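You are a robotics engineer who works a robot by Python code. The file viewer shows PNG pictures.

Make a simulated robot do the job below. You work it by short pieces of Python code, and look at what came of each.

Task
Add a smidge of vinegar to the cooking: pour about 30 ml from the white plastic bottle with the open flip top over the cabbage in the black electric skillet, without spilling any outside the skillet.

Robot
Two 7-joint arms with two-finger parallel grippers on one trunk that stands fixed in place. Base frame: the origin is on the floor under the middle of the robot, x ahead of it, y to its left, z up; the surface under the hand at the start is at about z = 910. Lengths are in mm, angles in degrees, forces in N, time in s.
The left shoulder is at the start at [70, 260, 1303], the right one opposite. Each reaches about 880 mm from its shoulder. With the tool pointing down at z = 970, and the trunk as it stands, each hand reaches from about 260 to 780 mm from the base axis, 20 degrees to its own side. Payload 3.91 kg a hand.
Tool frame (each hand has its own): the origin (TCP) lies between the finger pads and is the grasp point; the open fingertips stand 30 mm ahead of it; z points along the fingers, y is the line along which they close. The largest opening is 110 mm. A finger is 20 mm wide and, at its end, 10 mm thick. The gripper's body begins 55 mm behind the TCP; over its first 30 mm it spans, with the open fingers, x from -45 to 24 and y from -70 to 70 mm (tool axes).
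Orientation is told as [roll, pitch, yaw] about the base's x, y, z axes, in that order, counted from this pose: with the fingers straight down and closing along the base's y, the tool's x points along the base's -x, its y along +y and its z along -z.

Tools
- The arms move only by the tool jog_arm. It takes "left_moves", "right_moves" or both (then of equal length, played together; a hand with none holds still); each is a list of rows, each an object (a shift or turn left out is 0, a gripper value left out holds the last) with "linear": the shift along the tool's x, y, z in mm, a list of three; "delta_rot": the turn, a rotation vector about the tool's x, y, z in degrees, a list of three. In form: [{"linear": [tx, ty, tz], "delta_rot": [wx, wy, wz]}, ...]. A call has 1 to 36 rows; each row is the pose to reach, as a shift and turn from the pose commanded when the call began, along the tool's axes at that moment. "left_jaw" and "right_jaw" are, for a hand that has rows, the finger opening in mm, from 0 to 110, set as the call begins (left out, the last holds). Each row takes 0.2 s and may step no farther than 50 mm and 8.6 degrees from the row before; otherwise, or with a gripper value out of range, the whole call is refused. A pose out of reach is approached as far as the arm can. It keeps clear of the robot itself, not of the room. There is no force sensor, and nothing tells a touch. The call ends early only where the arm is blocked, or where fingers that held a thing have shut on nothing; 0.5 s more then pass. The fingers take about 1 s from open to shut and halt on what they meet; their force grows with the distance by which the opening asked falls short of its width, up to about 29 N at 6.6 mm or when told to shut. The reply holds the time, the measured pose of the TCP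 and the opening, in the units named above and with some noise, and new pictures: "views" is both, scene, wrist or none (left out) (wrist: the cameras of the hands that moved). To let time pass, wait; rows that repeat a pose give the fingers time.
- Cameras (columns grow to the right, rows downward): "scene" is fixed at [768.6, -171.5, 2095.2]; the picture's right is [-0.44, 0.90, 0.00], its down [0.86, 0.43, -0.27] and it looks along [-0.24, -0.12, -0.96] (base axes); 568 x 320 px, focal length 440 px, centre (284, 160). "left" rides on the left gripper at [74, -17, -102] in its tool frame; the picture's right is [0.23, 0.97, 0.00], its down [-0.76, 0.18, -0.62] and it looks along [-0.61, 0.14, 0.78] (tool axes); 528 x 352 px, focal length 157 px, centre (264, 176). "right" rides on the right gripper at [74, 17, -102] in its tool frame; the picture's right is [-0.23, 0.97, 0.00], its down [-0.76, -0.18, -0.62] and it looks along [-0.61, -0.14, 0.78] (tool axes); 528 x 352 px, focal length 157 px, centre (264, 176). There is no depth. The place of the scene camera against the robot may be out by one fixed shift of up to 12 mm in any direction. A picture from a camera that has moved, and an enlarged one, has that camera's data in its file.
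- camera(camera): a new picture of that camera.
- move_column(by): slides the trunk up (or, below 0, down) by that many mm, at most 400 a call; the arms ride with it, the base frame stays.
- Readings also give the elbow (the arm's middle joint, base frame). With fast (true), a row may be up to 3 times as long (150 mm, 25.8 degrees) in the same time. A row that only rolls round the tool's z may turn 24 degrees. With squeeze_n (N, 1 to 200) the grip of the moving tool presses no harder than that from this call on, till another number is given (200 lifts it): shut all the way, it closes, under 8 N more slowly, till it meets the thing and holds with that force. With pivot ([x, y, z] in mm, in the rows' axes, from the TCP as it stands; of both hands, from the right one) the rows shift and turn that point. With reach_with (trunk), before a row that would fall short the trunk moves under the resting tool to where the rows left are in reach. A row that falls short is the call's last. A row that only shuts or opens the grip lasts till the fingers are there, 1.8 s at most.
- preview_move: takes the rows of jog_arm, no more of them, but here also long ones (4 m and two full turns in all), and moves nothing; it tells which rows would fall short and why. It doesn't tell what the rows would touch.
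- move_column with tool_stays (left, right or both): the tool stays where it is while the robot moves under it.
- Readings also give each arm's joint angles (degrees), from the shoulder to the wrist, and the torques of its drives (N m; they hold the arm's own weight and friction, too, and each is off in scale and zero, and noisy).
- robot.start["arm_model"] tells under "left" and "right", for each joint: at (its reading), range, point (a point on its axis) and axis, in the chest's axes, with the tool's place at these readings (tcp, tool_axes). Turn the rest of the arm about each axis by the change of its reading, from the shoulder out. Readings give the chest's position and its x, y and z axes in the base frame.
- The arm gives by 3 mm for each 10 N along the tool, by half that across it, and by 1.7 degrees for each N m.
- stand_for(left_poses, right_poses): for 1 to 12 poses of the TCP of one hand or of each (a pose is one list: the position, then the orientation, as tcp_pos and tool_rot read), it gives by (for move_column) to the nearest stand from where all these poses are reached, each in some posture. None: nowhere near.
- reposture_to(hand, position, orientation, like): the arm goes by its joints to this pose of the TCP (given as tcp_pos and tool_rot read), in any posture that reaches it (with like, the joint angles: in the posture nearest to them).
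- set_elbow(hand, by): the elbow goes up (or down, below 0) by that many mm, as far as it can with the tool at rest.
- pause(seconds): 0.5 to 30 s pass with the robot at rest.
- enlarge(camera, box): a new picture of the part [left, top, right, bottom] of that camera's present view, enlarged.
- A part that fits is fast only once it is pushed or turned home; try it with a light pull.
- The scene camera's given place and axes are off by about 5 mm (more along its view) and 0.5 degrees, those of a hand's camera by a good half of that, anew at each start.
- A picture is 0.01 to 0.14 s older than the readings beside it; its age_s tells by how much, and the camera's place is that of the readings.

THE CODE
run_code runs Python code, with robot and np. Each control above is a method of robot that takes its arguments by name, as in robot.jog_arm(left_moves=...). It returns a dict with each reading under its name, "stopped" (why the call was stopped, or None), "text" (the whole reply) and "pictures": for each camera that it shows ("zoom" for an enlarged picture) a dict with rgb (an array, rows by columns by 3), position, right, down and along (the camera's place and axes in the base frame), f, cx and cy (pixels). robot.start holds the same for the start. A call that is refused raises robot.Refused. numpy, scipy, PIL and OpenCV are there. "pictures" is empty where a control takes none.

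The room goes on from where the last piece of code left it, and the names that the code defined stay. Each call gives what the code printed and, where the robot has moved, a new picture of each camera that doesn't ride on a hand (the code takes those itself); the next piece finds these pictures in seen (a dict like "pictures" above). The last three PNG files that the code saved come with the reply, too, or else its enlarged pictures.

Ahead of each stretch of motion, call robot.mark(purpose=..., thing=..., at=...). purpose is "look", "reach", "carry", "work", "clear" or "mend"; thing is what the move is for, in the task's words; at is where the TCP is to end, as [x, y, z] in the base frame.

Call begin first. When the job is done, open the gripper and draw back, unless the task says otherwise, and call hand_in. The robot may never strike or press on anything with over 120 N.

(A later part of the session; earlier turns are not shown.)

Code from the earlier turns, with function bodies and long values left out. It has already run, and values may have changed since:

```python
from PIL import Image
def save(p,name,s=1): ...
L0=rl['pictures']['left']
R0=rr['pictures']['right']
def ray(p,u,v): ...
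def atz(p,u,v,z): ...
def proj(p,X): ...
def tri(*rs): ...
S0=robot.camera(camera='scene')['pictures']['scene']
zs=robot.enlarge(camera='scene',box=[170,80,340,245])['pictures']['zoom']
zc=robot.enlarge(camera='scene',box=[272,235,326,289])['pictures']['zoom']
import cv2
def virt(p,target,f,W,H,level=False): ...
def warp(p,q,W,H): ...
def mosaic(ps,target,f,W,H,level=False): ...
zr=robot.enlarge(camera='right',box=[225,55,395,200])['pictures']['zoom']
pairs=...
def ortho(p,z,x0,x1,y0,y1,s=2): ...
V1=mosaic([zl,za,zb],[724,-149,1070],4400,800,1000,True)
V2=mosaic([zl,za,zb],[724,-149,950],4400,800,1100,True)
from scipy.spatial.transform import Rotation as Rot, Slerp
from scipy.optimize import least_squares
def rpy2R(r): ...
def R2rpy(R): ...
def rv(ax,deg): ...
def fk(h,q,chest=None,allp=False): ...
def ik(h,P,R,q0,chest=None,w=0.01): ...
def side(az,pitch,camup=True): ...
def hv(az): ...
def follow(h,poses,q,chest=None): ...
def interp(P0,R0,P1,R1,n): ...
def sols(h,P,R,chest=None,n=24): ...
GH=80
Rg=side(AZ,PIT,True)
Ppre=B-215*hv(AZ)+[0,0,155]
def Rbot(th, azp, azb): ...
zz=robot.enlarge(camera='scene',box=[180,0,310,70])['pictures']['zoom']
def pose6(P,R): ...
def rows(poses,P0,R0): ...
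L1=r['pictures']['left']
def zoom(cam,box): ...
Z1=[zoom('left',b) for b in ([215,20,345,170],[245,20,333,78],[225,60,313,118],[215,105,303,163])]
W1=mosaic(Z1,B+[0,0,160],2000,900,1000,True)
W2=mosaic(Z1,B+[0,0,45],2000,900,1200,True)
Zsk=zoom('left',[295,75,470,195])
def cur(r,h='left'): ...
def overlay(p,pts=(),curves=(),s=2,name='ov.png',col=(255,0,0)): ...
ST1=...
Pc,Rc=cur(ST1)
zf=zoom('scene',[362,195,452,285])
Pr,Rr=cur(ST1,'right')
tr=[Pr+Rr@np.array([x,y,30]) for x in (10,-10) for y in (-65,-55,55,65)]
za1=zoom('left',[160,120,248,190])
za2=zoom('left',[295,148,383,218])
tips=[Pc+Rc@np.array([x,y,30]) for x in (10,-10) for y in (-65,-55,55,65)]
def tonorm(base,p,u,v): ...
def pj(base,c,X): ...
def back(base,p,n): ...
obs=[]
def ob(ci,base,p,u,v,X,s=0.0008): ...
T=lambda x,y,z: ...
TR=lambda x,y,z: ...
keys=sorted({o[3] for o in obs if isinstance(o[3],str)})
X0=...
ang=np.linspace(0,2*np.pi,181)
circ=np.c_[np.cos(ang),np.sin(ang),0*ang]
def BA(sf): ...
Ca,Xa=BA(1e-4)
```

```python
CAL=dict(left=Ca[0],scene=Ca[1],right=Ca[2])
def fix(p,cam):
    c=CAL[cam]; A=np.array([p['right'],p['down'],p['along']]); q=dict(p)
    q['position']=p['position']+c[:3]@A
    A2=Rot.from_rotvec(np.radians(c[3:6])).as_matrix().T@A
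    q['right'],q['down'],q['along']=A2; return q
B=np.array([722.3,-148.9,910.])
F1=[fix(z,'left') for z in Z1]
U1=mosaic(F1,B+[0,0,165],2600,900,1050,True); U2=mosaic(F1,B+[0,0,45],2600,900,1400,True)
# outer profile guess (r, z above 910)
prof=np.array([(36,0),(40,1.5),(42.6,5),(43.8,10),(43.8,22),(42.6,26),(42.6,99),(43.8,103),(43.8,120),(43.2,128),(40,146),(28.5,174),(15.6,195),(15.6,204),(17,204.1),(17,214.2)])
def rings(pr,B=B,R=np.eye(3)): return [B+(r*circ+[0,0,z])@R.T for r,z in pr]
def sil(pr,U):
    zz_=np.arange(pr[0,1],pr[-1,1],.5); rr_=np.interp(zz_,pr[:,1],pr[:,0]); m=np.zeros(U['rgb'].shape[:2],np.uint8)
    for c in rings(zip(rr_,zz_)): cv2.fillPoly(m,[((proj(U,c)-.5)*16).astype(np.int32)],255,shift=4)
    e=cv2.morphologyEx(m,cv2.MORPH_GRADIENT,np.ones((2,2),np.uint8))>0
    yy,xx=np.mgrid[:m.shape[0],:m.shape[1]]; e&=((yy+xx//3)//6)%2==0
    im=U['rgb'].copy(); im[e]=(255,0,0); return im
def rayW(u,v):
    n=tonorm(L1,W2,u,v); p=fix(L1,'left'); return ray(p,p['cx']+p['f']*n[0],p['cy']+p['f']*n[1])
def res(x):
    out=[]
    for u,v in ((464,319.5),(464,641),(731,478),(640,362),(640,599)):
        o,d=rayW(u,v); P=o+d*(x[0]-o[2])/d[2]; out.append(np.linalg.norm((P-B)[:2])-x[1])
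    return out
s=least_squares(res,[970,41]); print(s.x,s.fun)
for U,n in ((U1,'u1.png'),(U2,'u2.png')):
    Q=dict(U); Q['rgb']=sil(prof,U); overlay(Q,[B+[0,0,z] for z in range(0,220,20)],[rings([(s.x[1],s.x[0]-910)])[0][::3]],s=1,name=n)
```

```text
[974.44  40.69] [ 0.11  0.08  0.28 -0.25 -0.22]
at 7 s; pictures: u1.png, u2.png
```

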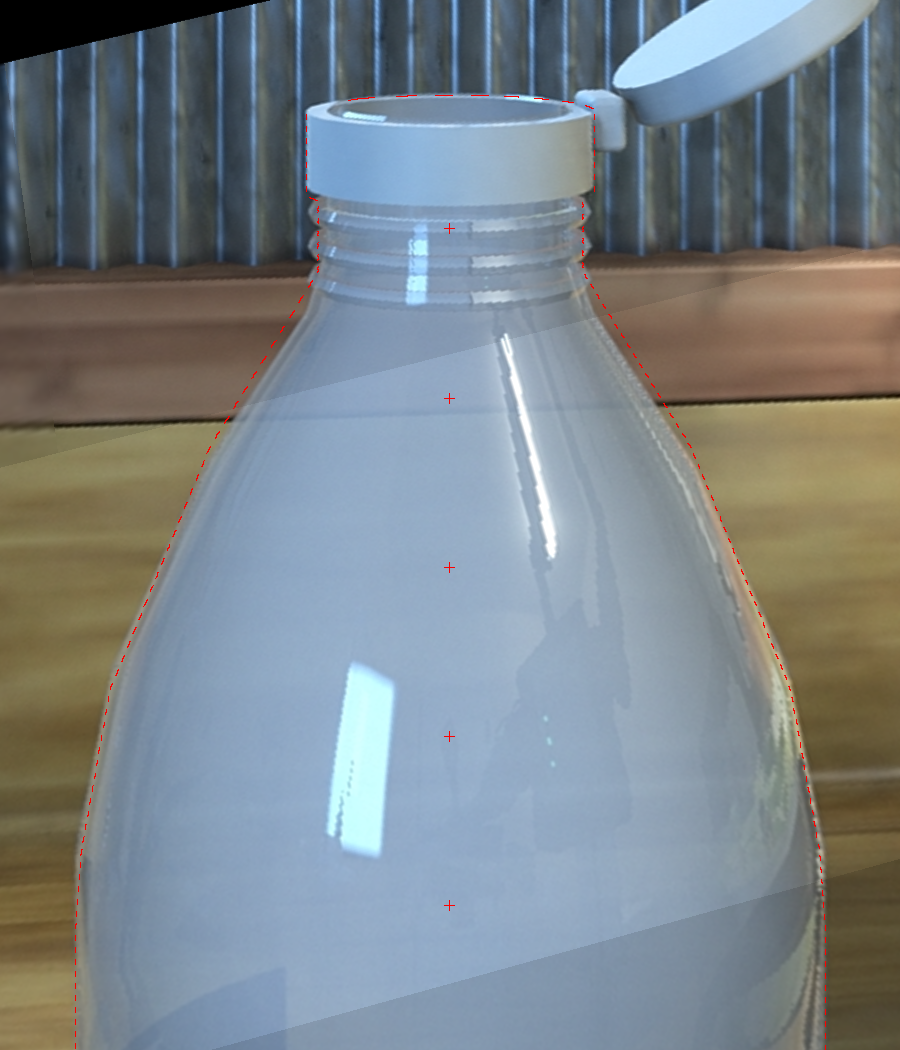

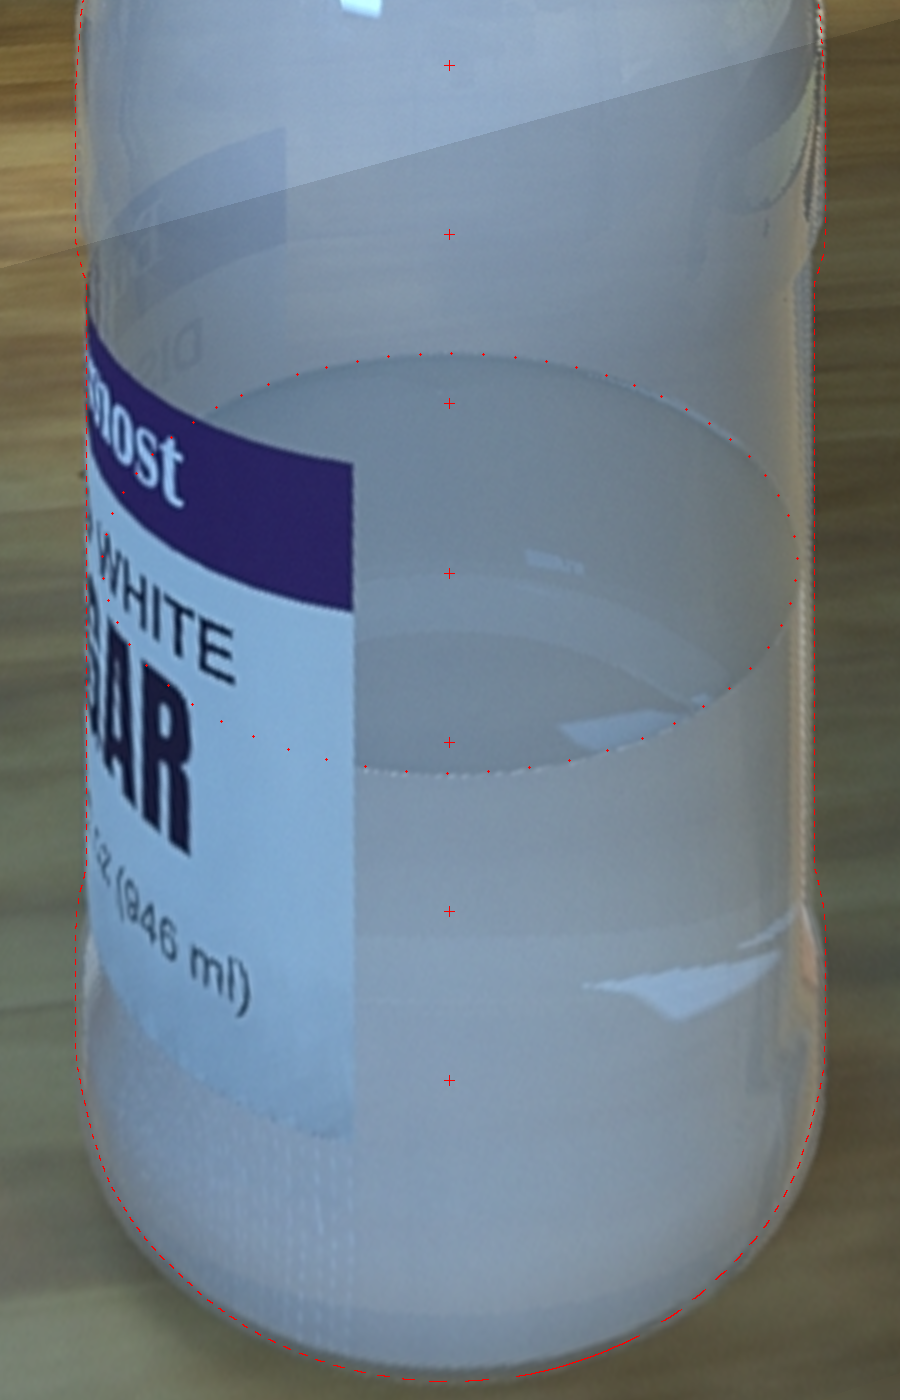

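```python
prof=np.array([(38,0),(41,1.5),(43,4),(43.8,7),(43.8,17),(42.6,21),(42.6,99),(43.8,105),(43.8,120),(43.3,129),(40,147),(28.3,173.5),(15.4,193),(15.6,204),(17,204.1),(17,214.2)])
inner=np.array([(38,2.5),(41.3,4.5),(42.2,7),(42.2,17),(41,21),(41,99),(42.2,105),(42.2,120),(41.7,129),(38.3,147),(26.5,173.5),(13.6,193),(13.6,214.2)])
zg=np.arange(2.6,214.2,.2); rg_=np.interp(zg,inner[:,1],inner[:,0])
def vol(th,c):
    # liquid where z*cos - x*sin < c (x toward the pour side)
    t=np.radians(max(th,1e-3)); a=np.clip((zg*np.cos(t)-c)/np.sin(t)/rg_,-1,1)
    return float(np.sum(rg_**2*(np.arccos(a)-a*np.sqrt(1-a*a)))*.2/1000)
def clip_(th): t=np.radians(th); return 214.2*np.cos(t)-13.6*np.sin(t)
from scipy.optimize import brentq
VOL0=vol(0,64.44); print('V0',VOL0,'full',vol(0,215))
def level(th,V): return brentq(lambda c:vol(th,c)-V,-100,215)
for th in range(78,93): print(th,round(vol(th,clip_(th)),1),'head',round(level(th,VOL0)-clip_(th),2),round(level(th,VOL0-30)-clip_(th),2),'c',round(level(th,VOL0),2))
zo=fix(zoom('scene',[200,150,370,300]),'scene')
im=ortho(zo,1005,480,820,-330,10,3)
for az,col in ((-50,(255,0,0)),(-56,(0,255,0))):
    R=side(az,10); P=B+[0,0,80]-4*R[:,2]
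    o=[(51,30),(61,30),(66,5),(72,-45),(84,-55),(84,-67),(60,-67),(60,-110),(35,-110),(45,-230)]
    o=[(-y,z) for y,z in o[::-1]]+[(-51,-55),(51,-55)]+o
    pts=np.array([P+R@[0,y,z] for y,z in o]); cv2.polylines(im,[np.c_[(10-pts[:,1])*3,(820-pts[:,0])*3].astype(np.int32)],True,col,1)
Image.fromarray(im).save('o.png')
```

```text
V0 330.99392969895507 full 896.1200153828948
78 615.3 head -20.98 -23.33 c 10.25
79 586.5 head -18.68 -21.01 c 8.84
80 556.9 head -16.39 -18.7 c 7.41
81 526.7 head -14.12 -16.4 c 5.96
82 496.0 head -11.85 -14.12 c 4.49
83 465.0 head -9.59 -11.84 c 3.01
84 433.9 head -7.35 -9.58 c 1.51
85 402.7 head -5.12 -7.33 c -0.0
86 371.7 head -2.9 -5.1 c -1.53
87 340.9 head -0.7 -2.88 c -3.07
88 310.3 head 1.46 -0.68 c -4.65
89 280.3 head 3.59 1.49 c -6.27
90 250.7 head 5.7 3.62 c -7.9
91 221.9 head 7.8 5.73 c -9.54
92 193.9 head 9.88 7.81 c -11.19
at 7 s; pictures: o.png
```

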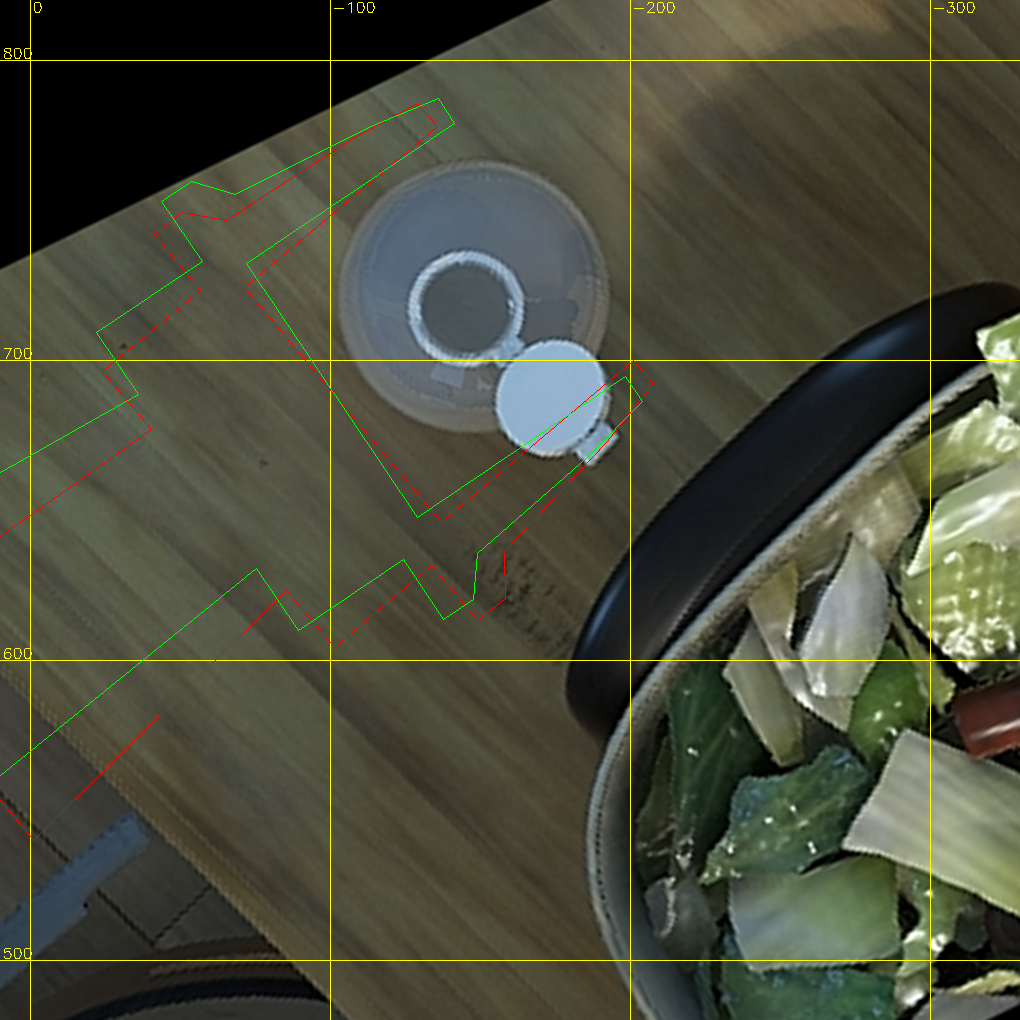

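```python
zsF=fix(zs,'scene'); ZskF=fix(Zsk,'left')
rim=[(660,79),(712,100),(752,155),(790,240),(816,320),(823,385),(810,440),(770,482),(690,523),(590,556),(430,555),(385,513),(345,420),(320,320),(315,245),(335,190)]
ims=[overlay(ZskF,[atz(zsF,u/2,v/2,z) for u,v in rim],name=None,s=1.5) for z in (1018,1026)]
Image.fromarray(np.vstack(ims)).save('rim.png')
RIM=np.array([atz(zsF,u/2,v/2,1022) for u,v in rim]); print((RIM.max(0)+RIM.min(0))/2,RIM.min(0),RIM.max(0))
Pg=B+[0,0,GH]-4*Rg[:,2]
MOUTH=B+[0,0,214.2]
AZB=24;AP=-8
def bp(P,th,azp): return (np.array(P,float),Rbot(th,azp,AZB)@Rg)
Mp=np.array([520,-355,1112.])
def pourpose(th): Rb=Rbot(th,AP,AZB); return (Mp+Rb@(Pg-MOUTH),Rb@Rg)
path=[(Pg,Rg),bp(Pg+[0,0,140],0,24),bp([580,-215,1155],20,10),bp([450,-300,1150],50,-3),pourpose(80),pourpose(93)]
print(robot.preview_move(left_moves=rows(path,Pc,Rc))['text'])
print([p[0].round() for p in path])
```

```text
[ 539.12 -361.38 1022.  ] [ 362.64 -538.2  1022.  ] [ 715.61 -184.57 1022.  ]
every row is in reach
[array([ 720., -146.,  991.]), array([ 720., -146., 1131.]), array([ 580., -215., 1155.]), array([ 450., -300., 1150.]), array([ 390., -333., 1090.]), array([ 389., -333., 1120.])]
at 7 s; pictures: scene, rim.png
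```

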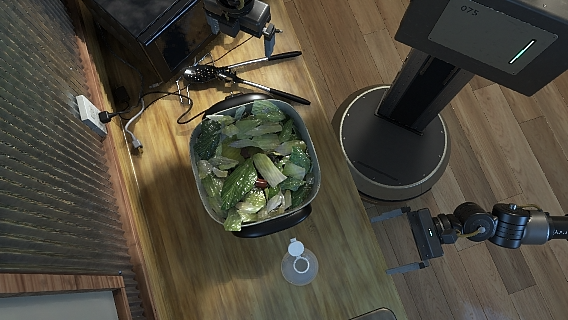

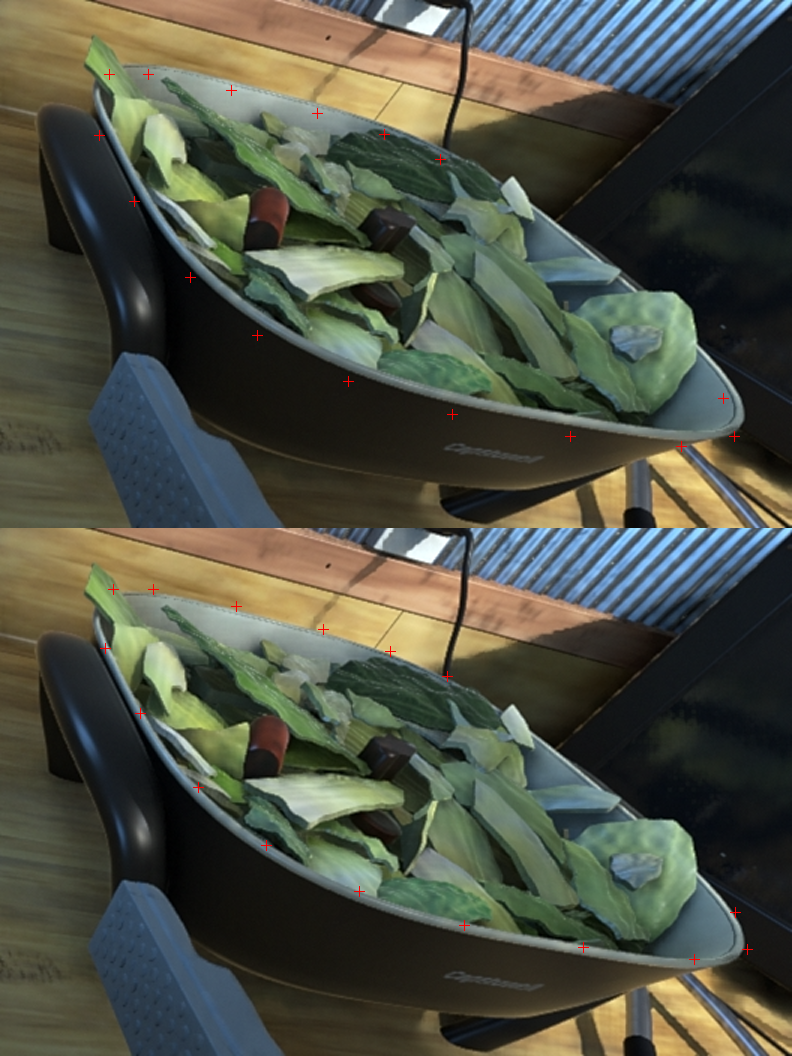

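```python
CMD=[Ppre.copy(),Rg.copy()]
def go(poses,show=True,**kw):
    global ST
    r=robot.jog_arm(left_moves=rows(poses,*CMD),**kw); CMD[0],CMD[1]=poses[-1]; ST=r
    if show or r['stopped']: brief(r)
    return r
def brief(r): print(r['clock'],'stopped',r['stopped'],r['left_tcp_pos'],r['left_tool_rot'],'w',r['left_width'],'q',r['left_joint angles'],'cmd',CMD[0].round(1),R2rpy(CMD[1]).round(1))
ease=lambda n:(1-np.cos(np.pi*np.arange(1,n+1)/n))/2
def bez(pts,t):
    pts=[np.array(p,float) for p in pts]
    while len(pts)>1: pts=[a+(b-a)*t for a,b in zip(pts,pts[1:])]
    return pts[0]
robot.mark(purpose='reach',thing='white plastic bottle',at=list(map(float,Pg)))
r=go([(bez([Ppre,Pg-100*Rg[:,2],Pg],t),Rg) for t in ease(10)],views='wrist')
L2=r['pictures']['left']; save(L2,'l2.png',2)
zo=zoom('scene',[240,205,390,305]); save(zo,'zo.png',2)
```

```text
9.1 stopped None [720.9, -146.2, 991.0] [1.0, 79.9, 131.1] w 110.2 q [58.2, -2.3, -81.1, 48.7, 4.0, -0.1, -120.1] cmd [ 719.8 -145.9  990.7] [ -0.  80. 130.]
at 9 s; pictures: scene, l2.png, zo.png
```

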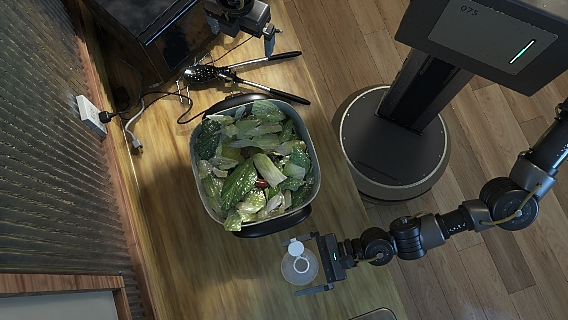

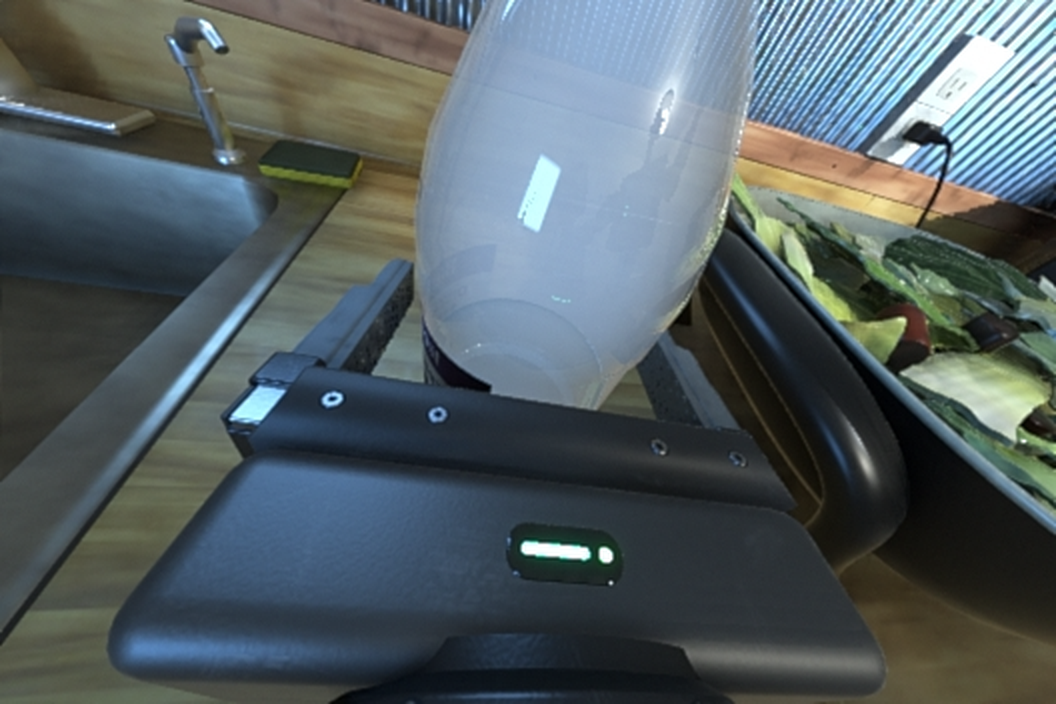

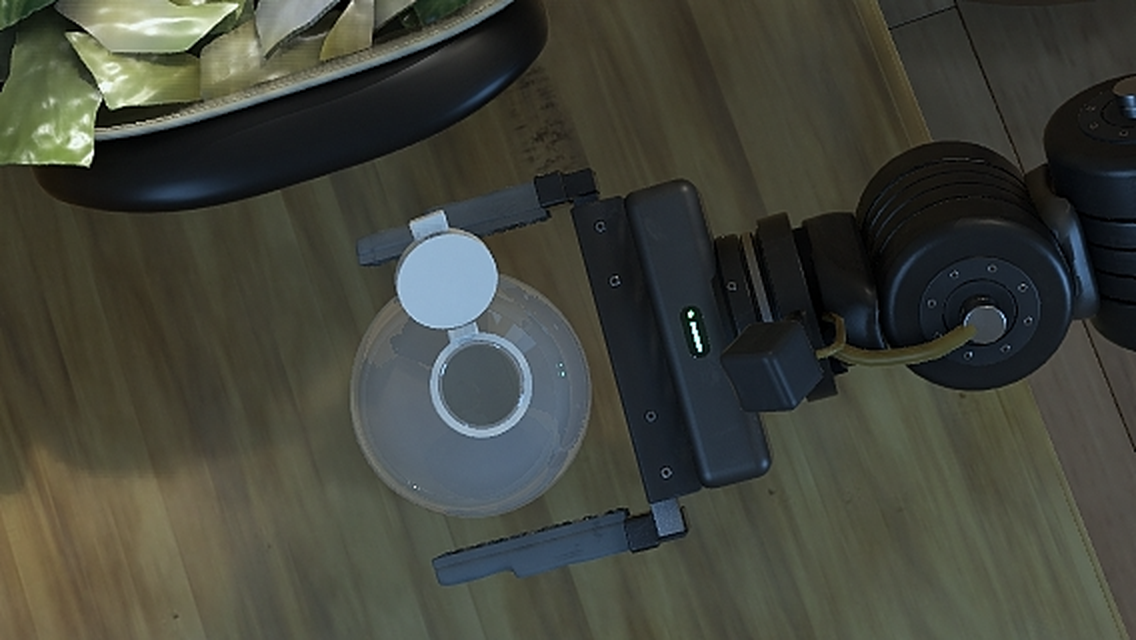

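```python
r=go([(Pg,Rg)],left_jaw=0,squeeze_n=24,views='wrist')
STG=r; L3=r['pictures']['left']
Lg=fix(zoom('left',[140,0,455,210]),'left'); Lg2=fix(zoom('left',[205,130,325,210]),'left')
Q=dict(Lg);Q['rgb']=sil(prof,Lg); save(Q,'lg.png',2)
overlay(Lg2,[],[rings([(40.7,64.44)])[0][::4]],name='lg2.png')
zo2=zoom('scene',[272,235,326,289]); save(zo2,'zo.png',2)
```

```text
10.6 stopped None [721.3, -146.0, 990.7] [0.9, 79.8, 131.0] w 82.5 q [58.2, -2.4, -81.1, 48.4, 3.9, -0.1, -120.0] cmd [ 719.8 -145.9  990.7] [ -0.  80. 130.]
at 11 s; pictures: scene, lg.png, lg2.png, zo.png
```

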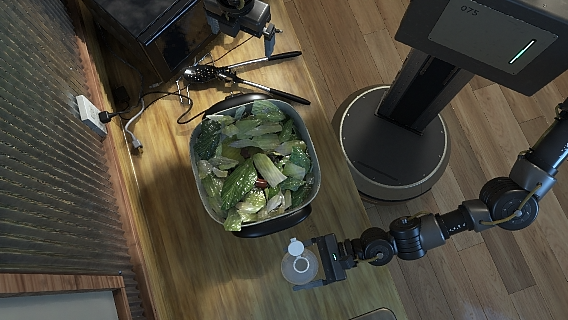

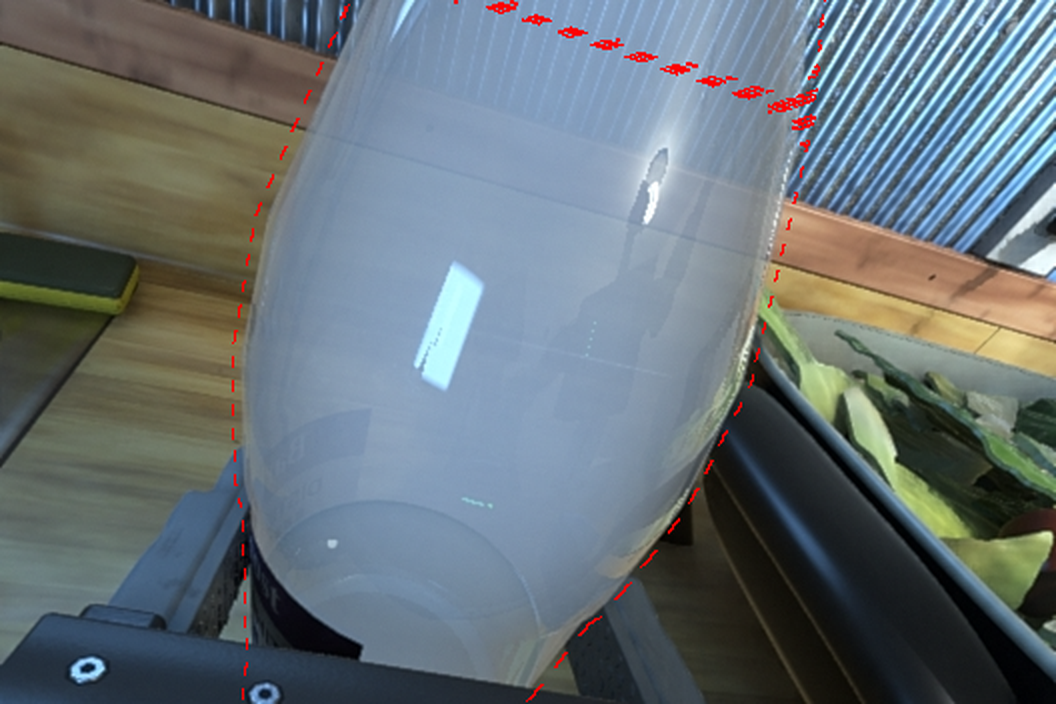

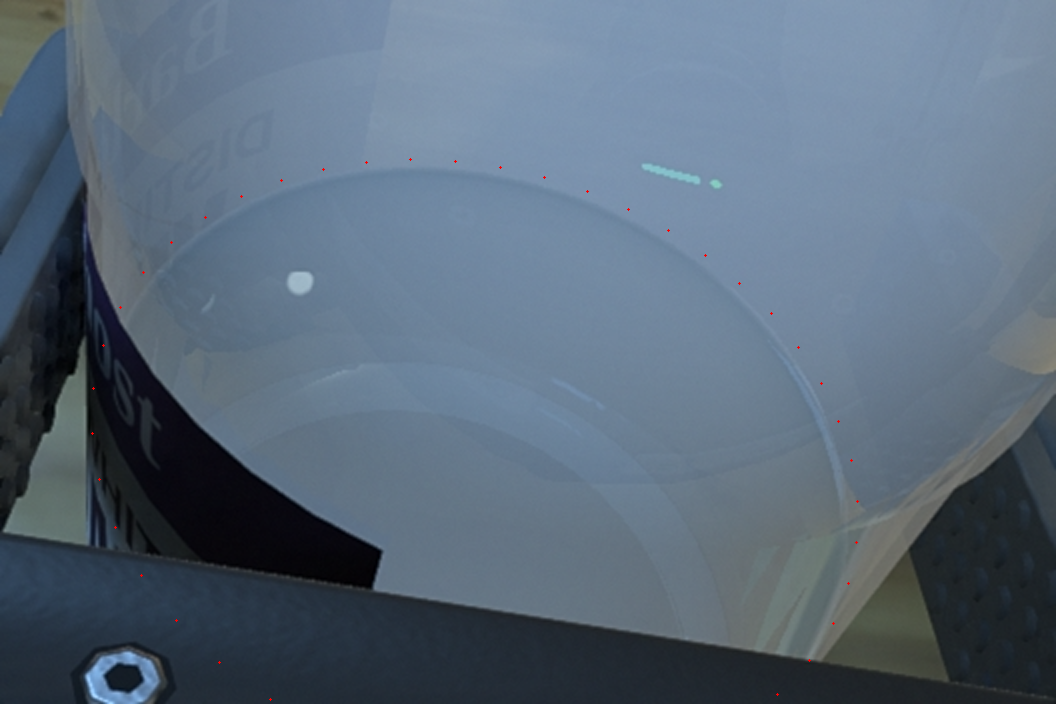

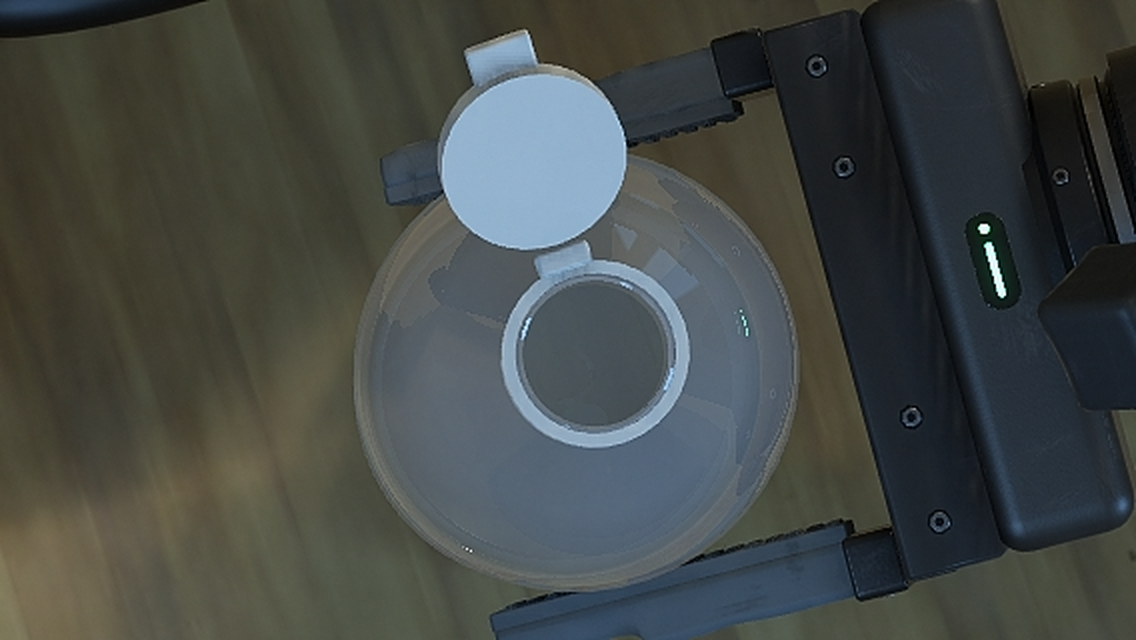

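```python
from scipy.interpolate import PchipInterpolator as PC
Pp=np.array([390,-337,1108.])
ctrl=[Pg,Pg+[0,0,150],Pg+[-10,25,230],[540,-220,1160],[410,-325,1165],Pp]
tt=np.linspace(0,1,400); cur_=np.array([bez(ctrl,t) for t in tt]); sl=np.r_[0,np.cumsum(np.linalg.norm(np.diff(cur_,axis=0),axis=1))]
print(sl[-1])
def sm(x): x=np.clip(x,0,1); return x*x*(3-2*x)
def carry(u,thend=81):
    s=sm(u/.93)*sl[-1]; P=np.array([np.interp(s,sl,cur_[:,i]) for i in range(3)])
    return P,thend*sm((u-.3)/.7),AZB+(AP-AZB)*sm((u-.22)/.6)
N=32; cp=[]
bpts=np.vstack([c[::10] for c in rings(prof)])
hand=np.array([(x,s*y,z) for s in(1,-1) for x,y,z in [(10,52,30),(-10,52,30),(10,76,-55),(-10,76,-55),(24,70,-55),(-45,70,-55),(95,40,-100)]])
for u in np.arange(1,N+1)/N:
    P,th,az=carry(u); p=bp(P,th,az); cp.append(p)
    W=(bpts-Pg)@(p[1]@Rg.T).T+P; H=hand@p[1].T+P; A=np.vstack([W,H])
    near=np.linalg.norm(A[:,:2]-[539,-361],axis=1)<205
    M=P+p[1]@Rg.T@(MOUTH-Pg)
    print(P.round(),round(th),round(az),'mouth',M.round(),'low over skillet',A[near,2].min().round() if near.any() else None,'d right',np.linalg.norm(A-[381,-390,1290],axis=1).min().round())
print(robot.preview_move(left_moves=rows(cp,*CMD))['text'])
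```

```text
529.229491724524
[ 720. -146.  992.] 0 24 mouth [ 722. -149. 1126.] low over skillet None d right 423.0
[ 720. -146.  998.] 0 24 mouth [ 722. -149. 1131.] low over skillet None d right 421.0
[ 720. -146. 1006.] 0 24 mouth [ 722. -149. 1139.] low over skillet None d right 418.0
[ 720. -146. 1017.] 0 24 mouth [ 722. -149. 1150.] low over skillet None d right 413.0
[ 719. -145. 1030.] 0 24 mouth [ 722. -148. 1164.] low over skillet None d right 408.0
[ 718. -145. 1047.] 0 24 mouth [ 721. -148. 1180.] low over skillet None d right 402.0
[ 717. -145. 1065.] 0 24 mouth [ 719. -148. 1198.] low over skillet None d right 395.0
[ 714. -145. 1084.] 0 24 mouth [ 716. -148. 1218.] low over skillet None d right 384.0
[ 708. -145. 1105.] 0 23 mouth [ 710. -149. 1239.] low over skillet None d right 372.0
[ 698. -148. 1126.] 0 22 mouth [ 700. -151. 1260.] low over skillet None d right 357.0
[ 683. -154. 1144.] 1 20 mouth [ 687. -156. 1278.] low over skillet 1130.0 d right 338.0
[ 663. -163. 1157.] 3 19 mouth [ 671. -164. 1290.] low over skillet 1077.0 d right 316.0
[ 641. -174. 1165.] 5 17 mouth [ 654. -174. 1298.] low over skillet 1083.0 d right 294.0
[ 618. -186. 1169.] 8 14 mouth [ 638. -185. 1301.] low over skillet 1084.0 d right 273.0
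[ 595. -199. 1170.] 12 12 mouth [ 623. -197. 1300.] low over skillet 1083.0 d right 253.0
[ 572. -213. 1170.] 16 10 mouth [ 610. -211. 1298.] low over skillet 1081.0 d right 229.0
[ 549. -227. 1168.] 21 7 mouth [ 598. -225. 1293.] low over skillet 1079.0 d right 206.0
[ 528. -241. 1165.] 26 5 mouth [ 587. -240. 1285.] low over skillet 1076.0 d right 185.0
[ 507. -255. 1162.] 31 2 mouth [ 576. -256. 1276.] low over skillet 1073.0 d right 166.0
[ 487. -268. 1158.] 36 0 mouth [ 567. -272. 1265.] low over skillet 1070.0 d right 150.0
[ 469. -281. 1154.] 42 -2 mouth [ 558. -288. 1253.] low over skillet 1067.0 d right 137.0
[ 452. -293. 1149.] 47 -4 mouth [ 550. -303. 1240.] low over skillet 1065.0 d right 128.0
[ 436. -304. 1144.] 52 -6 mouth [ 542. -318. 1225.] low over skillet 1062.0 d right 122.0
[ 423. -314. 1138.] 57 -7 mouth [ 535. -331. 1209.] low over skillet 1060.0 d right 121.0
[ 411. -322. 1132.] 62 -8 mouth [ 528. -341. 1193.] low over skillet 1057.0 d right 122.0
[ 402. -329. 1125.] 67 -8 mouth [ 524. -349. 1177.] low over skillet 1055.0 d right 121.0
[ 396. -333. 1119.] 71 -8 mouth [ 520. -354. 1162.] low over skillet 1052.0 d right 120.0
[ 392. -336. 1113.] 74 -8 mouth [ 519. -357. 1148.] low over skillet 1052.0 d right 122.0
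[ 390. -337. 1109.] 77 -8 mouth [ 519. -359. 1138.] low over skillet 1049.0 d right 124.0
[ 390. -337. 1108.] 79 -8 mouth [ 520. -359. 1132.] low over skillet 1049.0 d right 124.0
[ 390. -337. 1108.] 81 -8 mouth [ 520. -359. 1129.] low over skillet 1049.0 d right 125.0
[ 390. -337. 1108.] 81 -8 mouth [ 520. -359. 1128.] low over skillet 1049.0 d right 125.0
every row is in reach
at 11 s; pictures: scene
```

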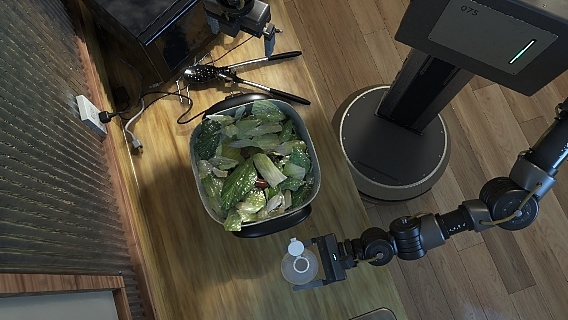

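```python
robot.mark(purpose='carry',thing='white plastic bottle',at=list(map(float,Pp)))
r=go(cp,views='wrist'); ST81=r
print(r['left_joint torques'],r['chest position'],r['right_tcp_pos'])
L4=r['pictures']['left']; save(L4,'l4.png',2)
R4=robot.camera(camera='right')['pictures']['right']; save(R4,'r4.png',2)
zs4=zoom('scene',[200,60,360,190]); save(zs4,'zs4.png',2)
```

```text
17.2 stopped None [390.2, -336.7, 1107.4] [72.6, 6.3, 162.3] w 82.6 q [58.8, -16.9, -65.3, 72.7, -46.6, 0.0, -47.0] cmd [ 390. -337. 1108.] [ 72.7   6.1 162.3]
[18.67, -7.82, 8.59, 5.65, 2.54, 1.38, -0.25] [-0.7, -0.7, 1303.7] [381.2, -451.9, 1319.2]
at 17 s; pictures: scene, l4.png, r4.png, zs4.png
```

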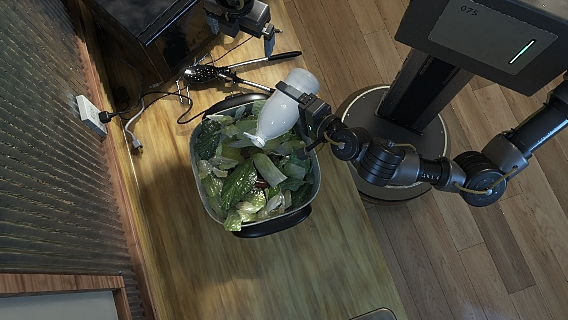

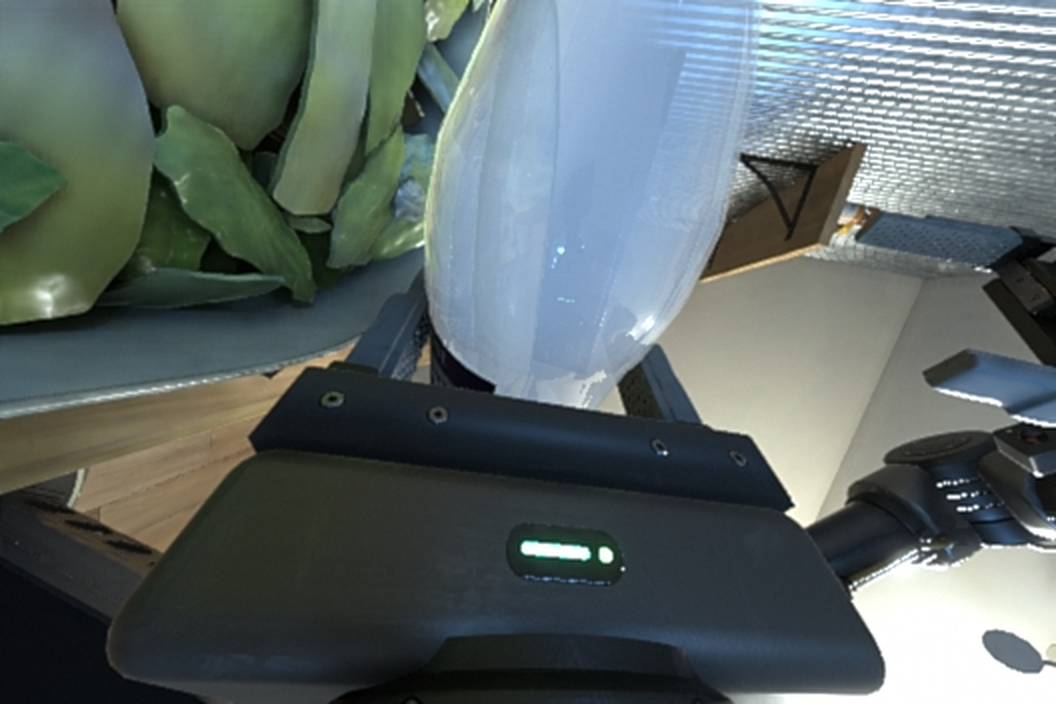

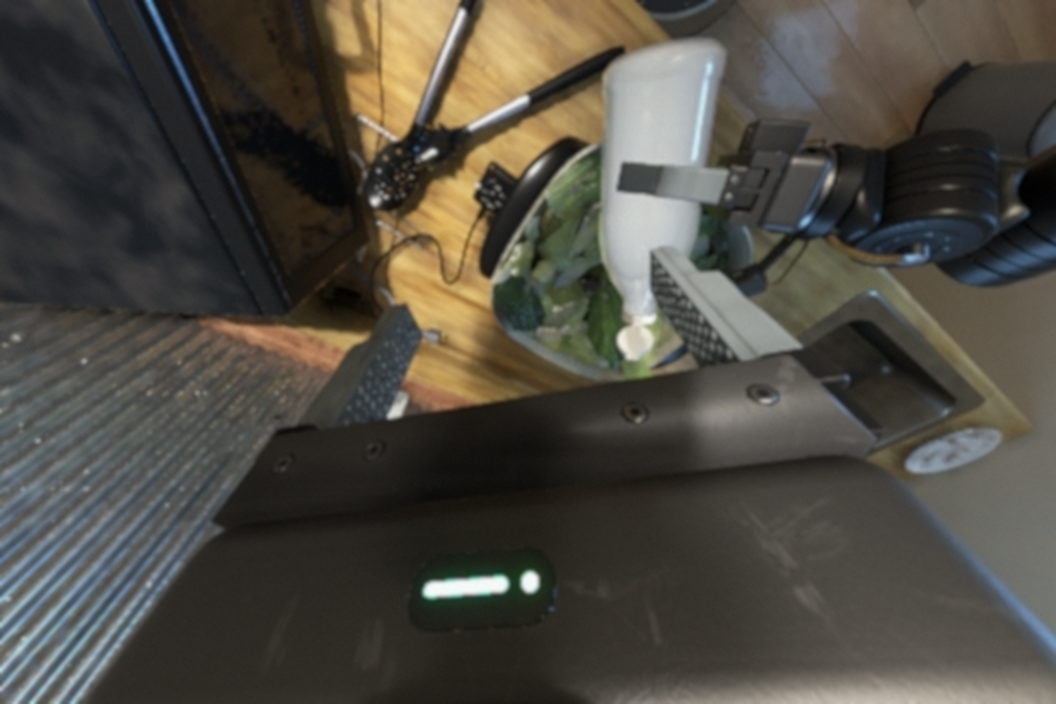

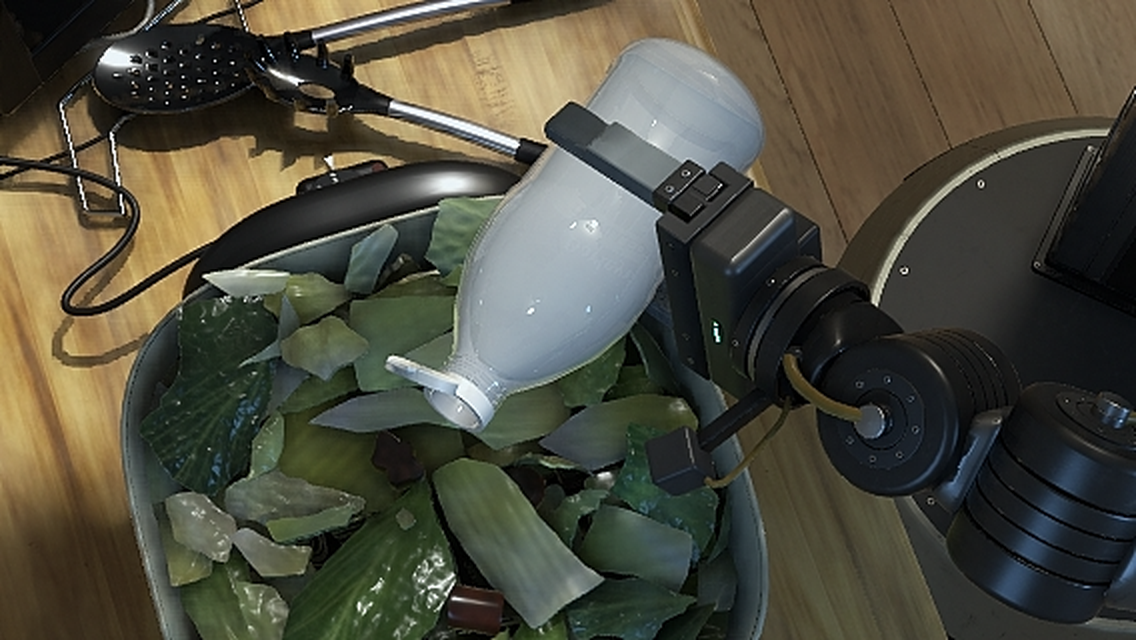

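```python
A81=zoom('left',[140,0,455,210]); save(A81,'a81.png',2)
B81=zoom('left',[190,0,370,120]); save(B81,'b81.png',2)
C81=zoom('scene',[225,110,305,175]); save(C81,'c81.png',2)
```

```text
at 17 s; pictures: a81.png, b81.png, c81.png
```

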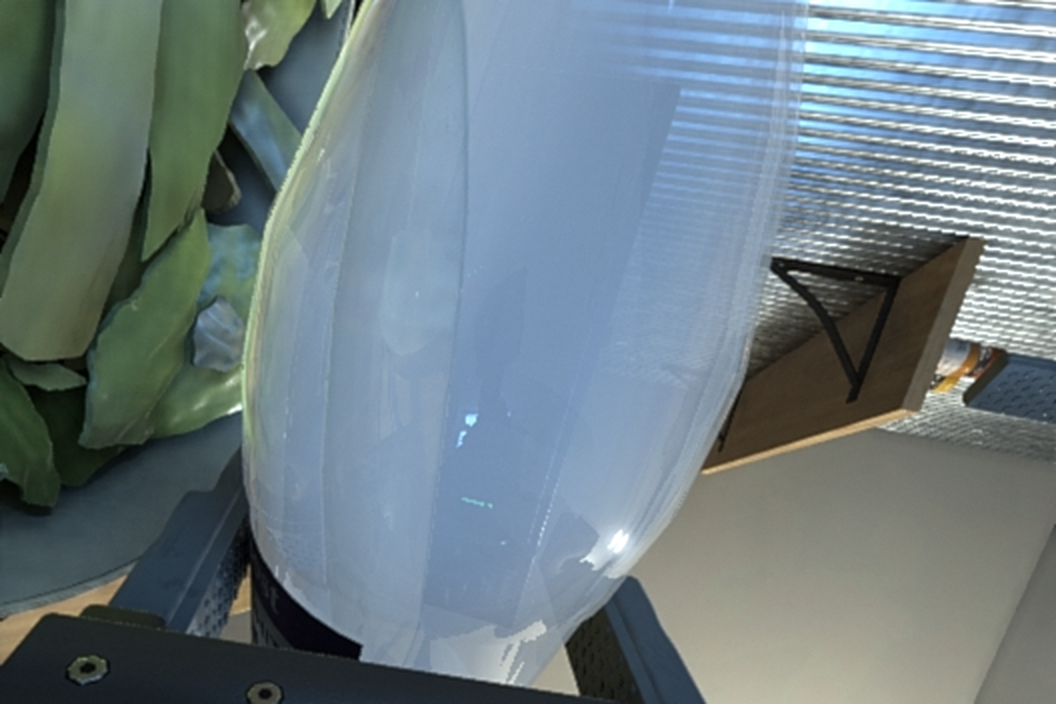

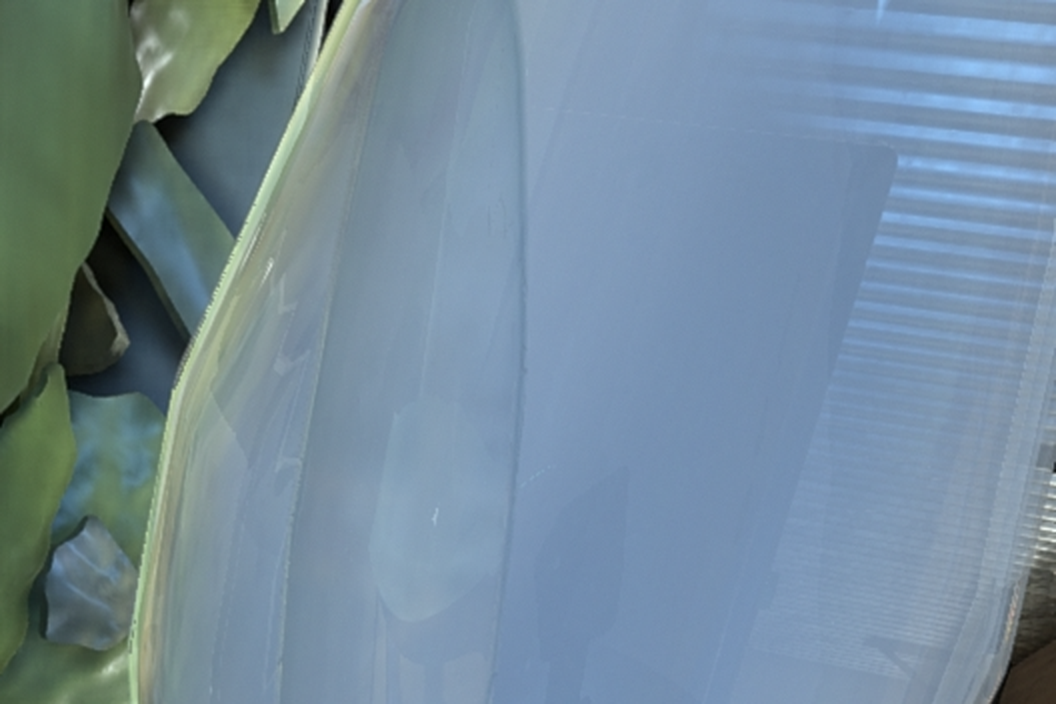

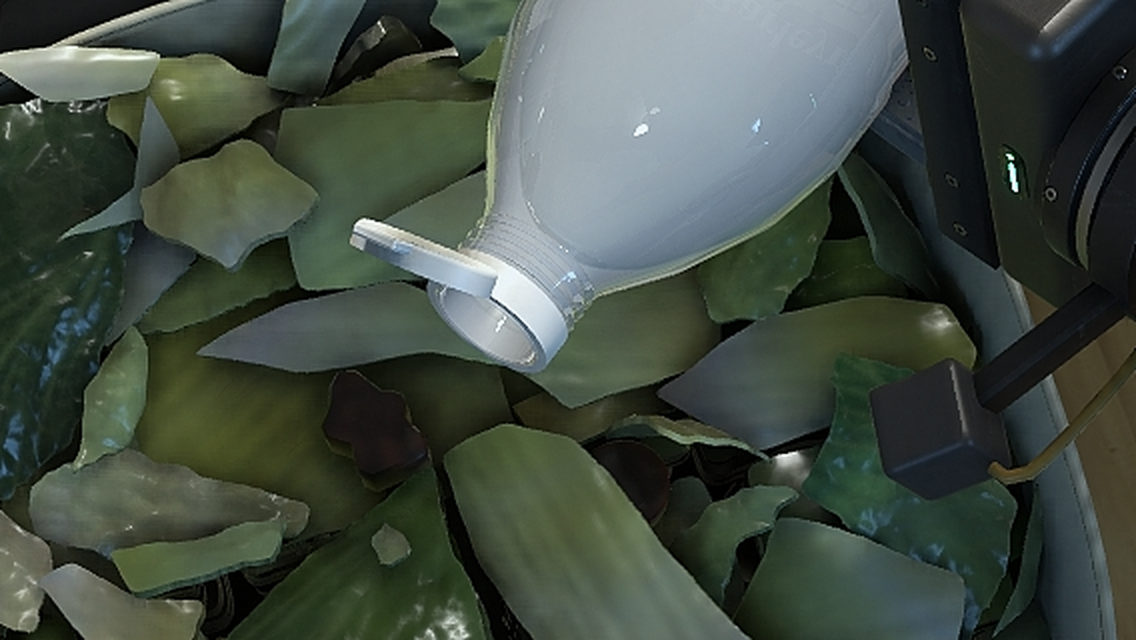

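```python
def axes(p): return np.array([p['right'],p['down'],p['along']])
def asgrasp(p):
    pf=fix(p,'left'); q=dict(pf)
    for k in('position','right','down','along'): q[k]=Lg[k]
    q['up']=axes(Lg).T@(axes(pf)@np.array([0,0,1.])); q['up']/=np.linalg.norm(q['up']); return q
PG,RG=cur(STG); ydir=RG[:,1]; SQ=np.eye(3)-(1-0.966)*np.outer(ydir,ydir)
def b2w(X,x): return ((np.asarray(X,float)-[0,0,80])@SQ)@Rot.from_rotvec(np.radians([x[3],x[4],0])).as_matrix().T+B+[0,0,80]+x[:3]
def w2b(X,x): return ((np.asarray(X,float)-B-[0,0,80]-x[:3])@Rot.from_rotvec(np.radians([x[3],x[4],0])).as_matrix())@np.linalg.inv(SQ)+[0,0,80]
a81=asgrasp(A81); b81=asgrasp(B81)
silp=[(a81,u,v) for u,v in [(808,5),(801,120),(783,240),(752,360),(722,430),(672,520),(620,587),(243,400),(245,480),(252,600),(552,660)]]+[(b81,u,v) for u,v in [(343,5),(294,110),(232,250),(173,390),(150,520),(131,650)]]
ts=np.arange(40,220,.25)
def sild(p,u,v,x):
    o,d=ray(p,u/2,v/2); Y=w2b(o+ts[:,None]*d,x); return np.min(np.hypot(Y[:,0],Y[:,1])-np.interp(Y[:,2],prof[:,1],prof[:,0]))
liq0=[(410,168),(280,189),(200,234),(150,285),(550,185),(670,240),(770,330),(825,430),(841,520)]
def liqd(u,v,x,h=64.44):
    o,d=ray(Lg2,u/2,v/2); a,b=w2b([o,o+d],x); Y=a+(b-a)*(h-a[2])/(b-a)[2]; return np.hypot(Y[0],Y[1])-40.7
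lab=Xa['l1']-B
def f(x): return np.r_[[sild(*s,x)/.3 for s in silp],[liqd(*s,x)/.3 for s in liq0],(proj(Lg2,b2w(lab,x))*2-[383,550])/6,x/[3,3,3,.5,.5]]
s=least_squares(f,np.zeros(5)); XB=s.x; print(XB,s.fun.round(1))
def upb(p): return p['up']@Rot.from_rotvec(np.radians([XB[3],XB[4],0])).as_matrix()
def outline(n,c,dr=-.3,z=None):
    z=np.arange(5,214,1.) if z is None else z
    r=np.interp(z,inner[:,1],inner[:,0])+dr; sn=np.hypot(n[0],n[1]); e=-np.array([n[0],n[1],0])/sn; g=np.cross([0,0,1],e)
    x=(z*n[2]-c)/sn; ok=abs(x)<r; w=np.sqrt(np.maximum(r*r-x*x,0))
    base=x[:,None]*e+z[:,None]*np.array([0,0,1.])
    return (base-w[:,None]*g)[ok],(base+w[:,None]*g)[ok]  # far, near
n=upb(a81); th=np.degrees(np.arccos(n[2])); print(th); c=level(th,VOL0)
fa,ne=outline(n,c,z=np.arange(5,214,3.))
overlay(a81,[],[b2w(fa,XB),b2w(ne,XB)],name='a81.png');overlay(b81,[],[b2w(fa,XB),b2w(ne,XB)],name='b81.png')
```

```text
[-0.19  0.14 -0.84 -0.04 -0.27] [-2.8 -1.4  2.5  2.2  1.   0.7  0.3 -0.8 -1.2 -1.2 -0.9 -0.1  0.6  0.8  0.4  0.   0.2 -1.4  0.7  0.6  0.7  0.2  0.4  0.  -0.7 -0.6  0.4  0.4 -0.1  0.  -0.3 -0.1 -0.5]
80.52018641893241
at 17 s; pictures: a81.png, b81.png
```

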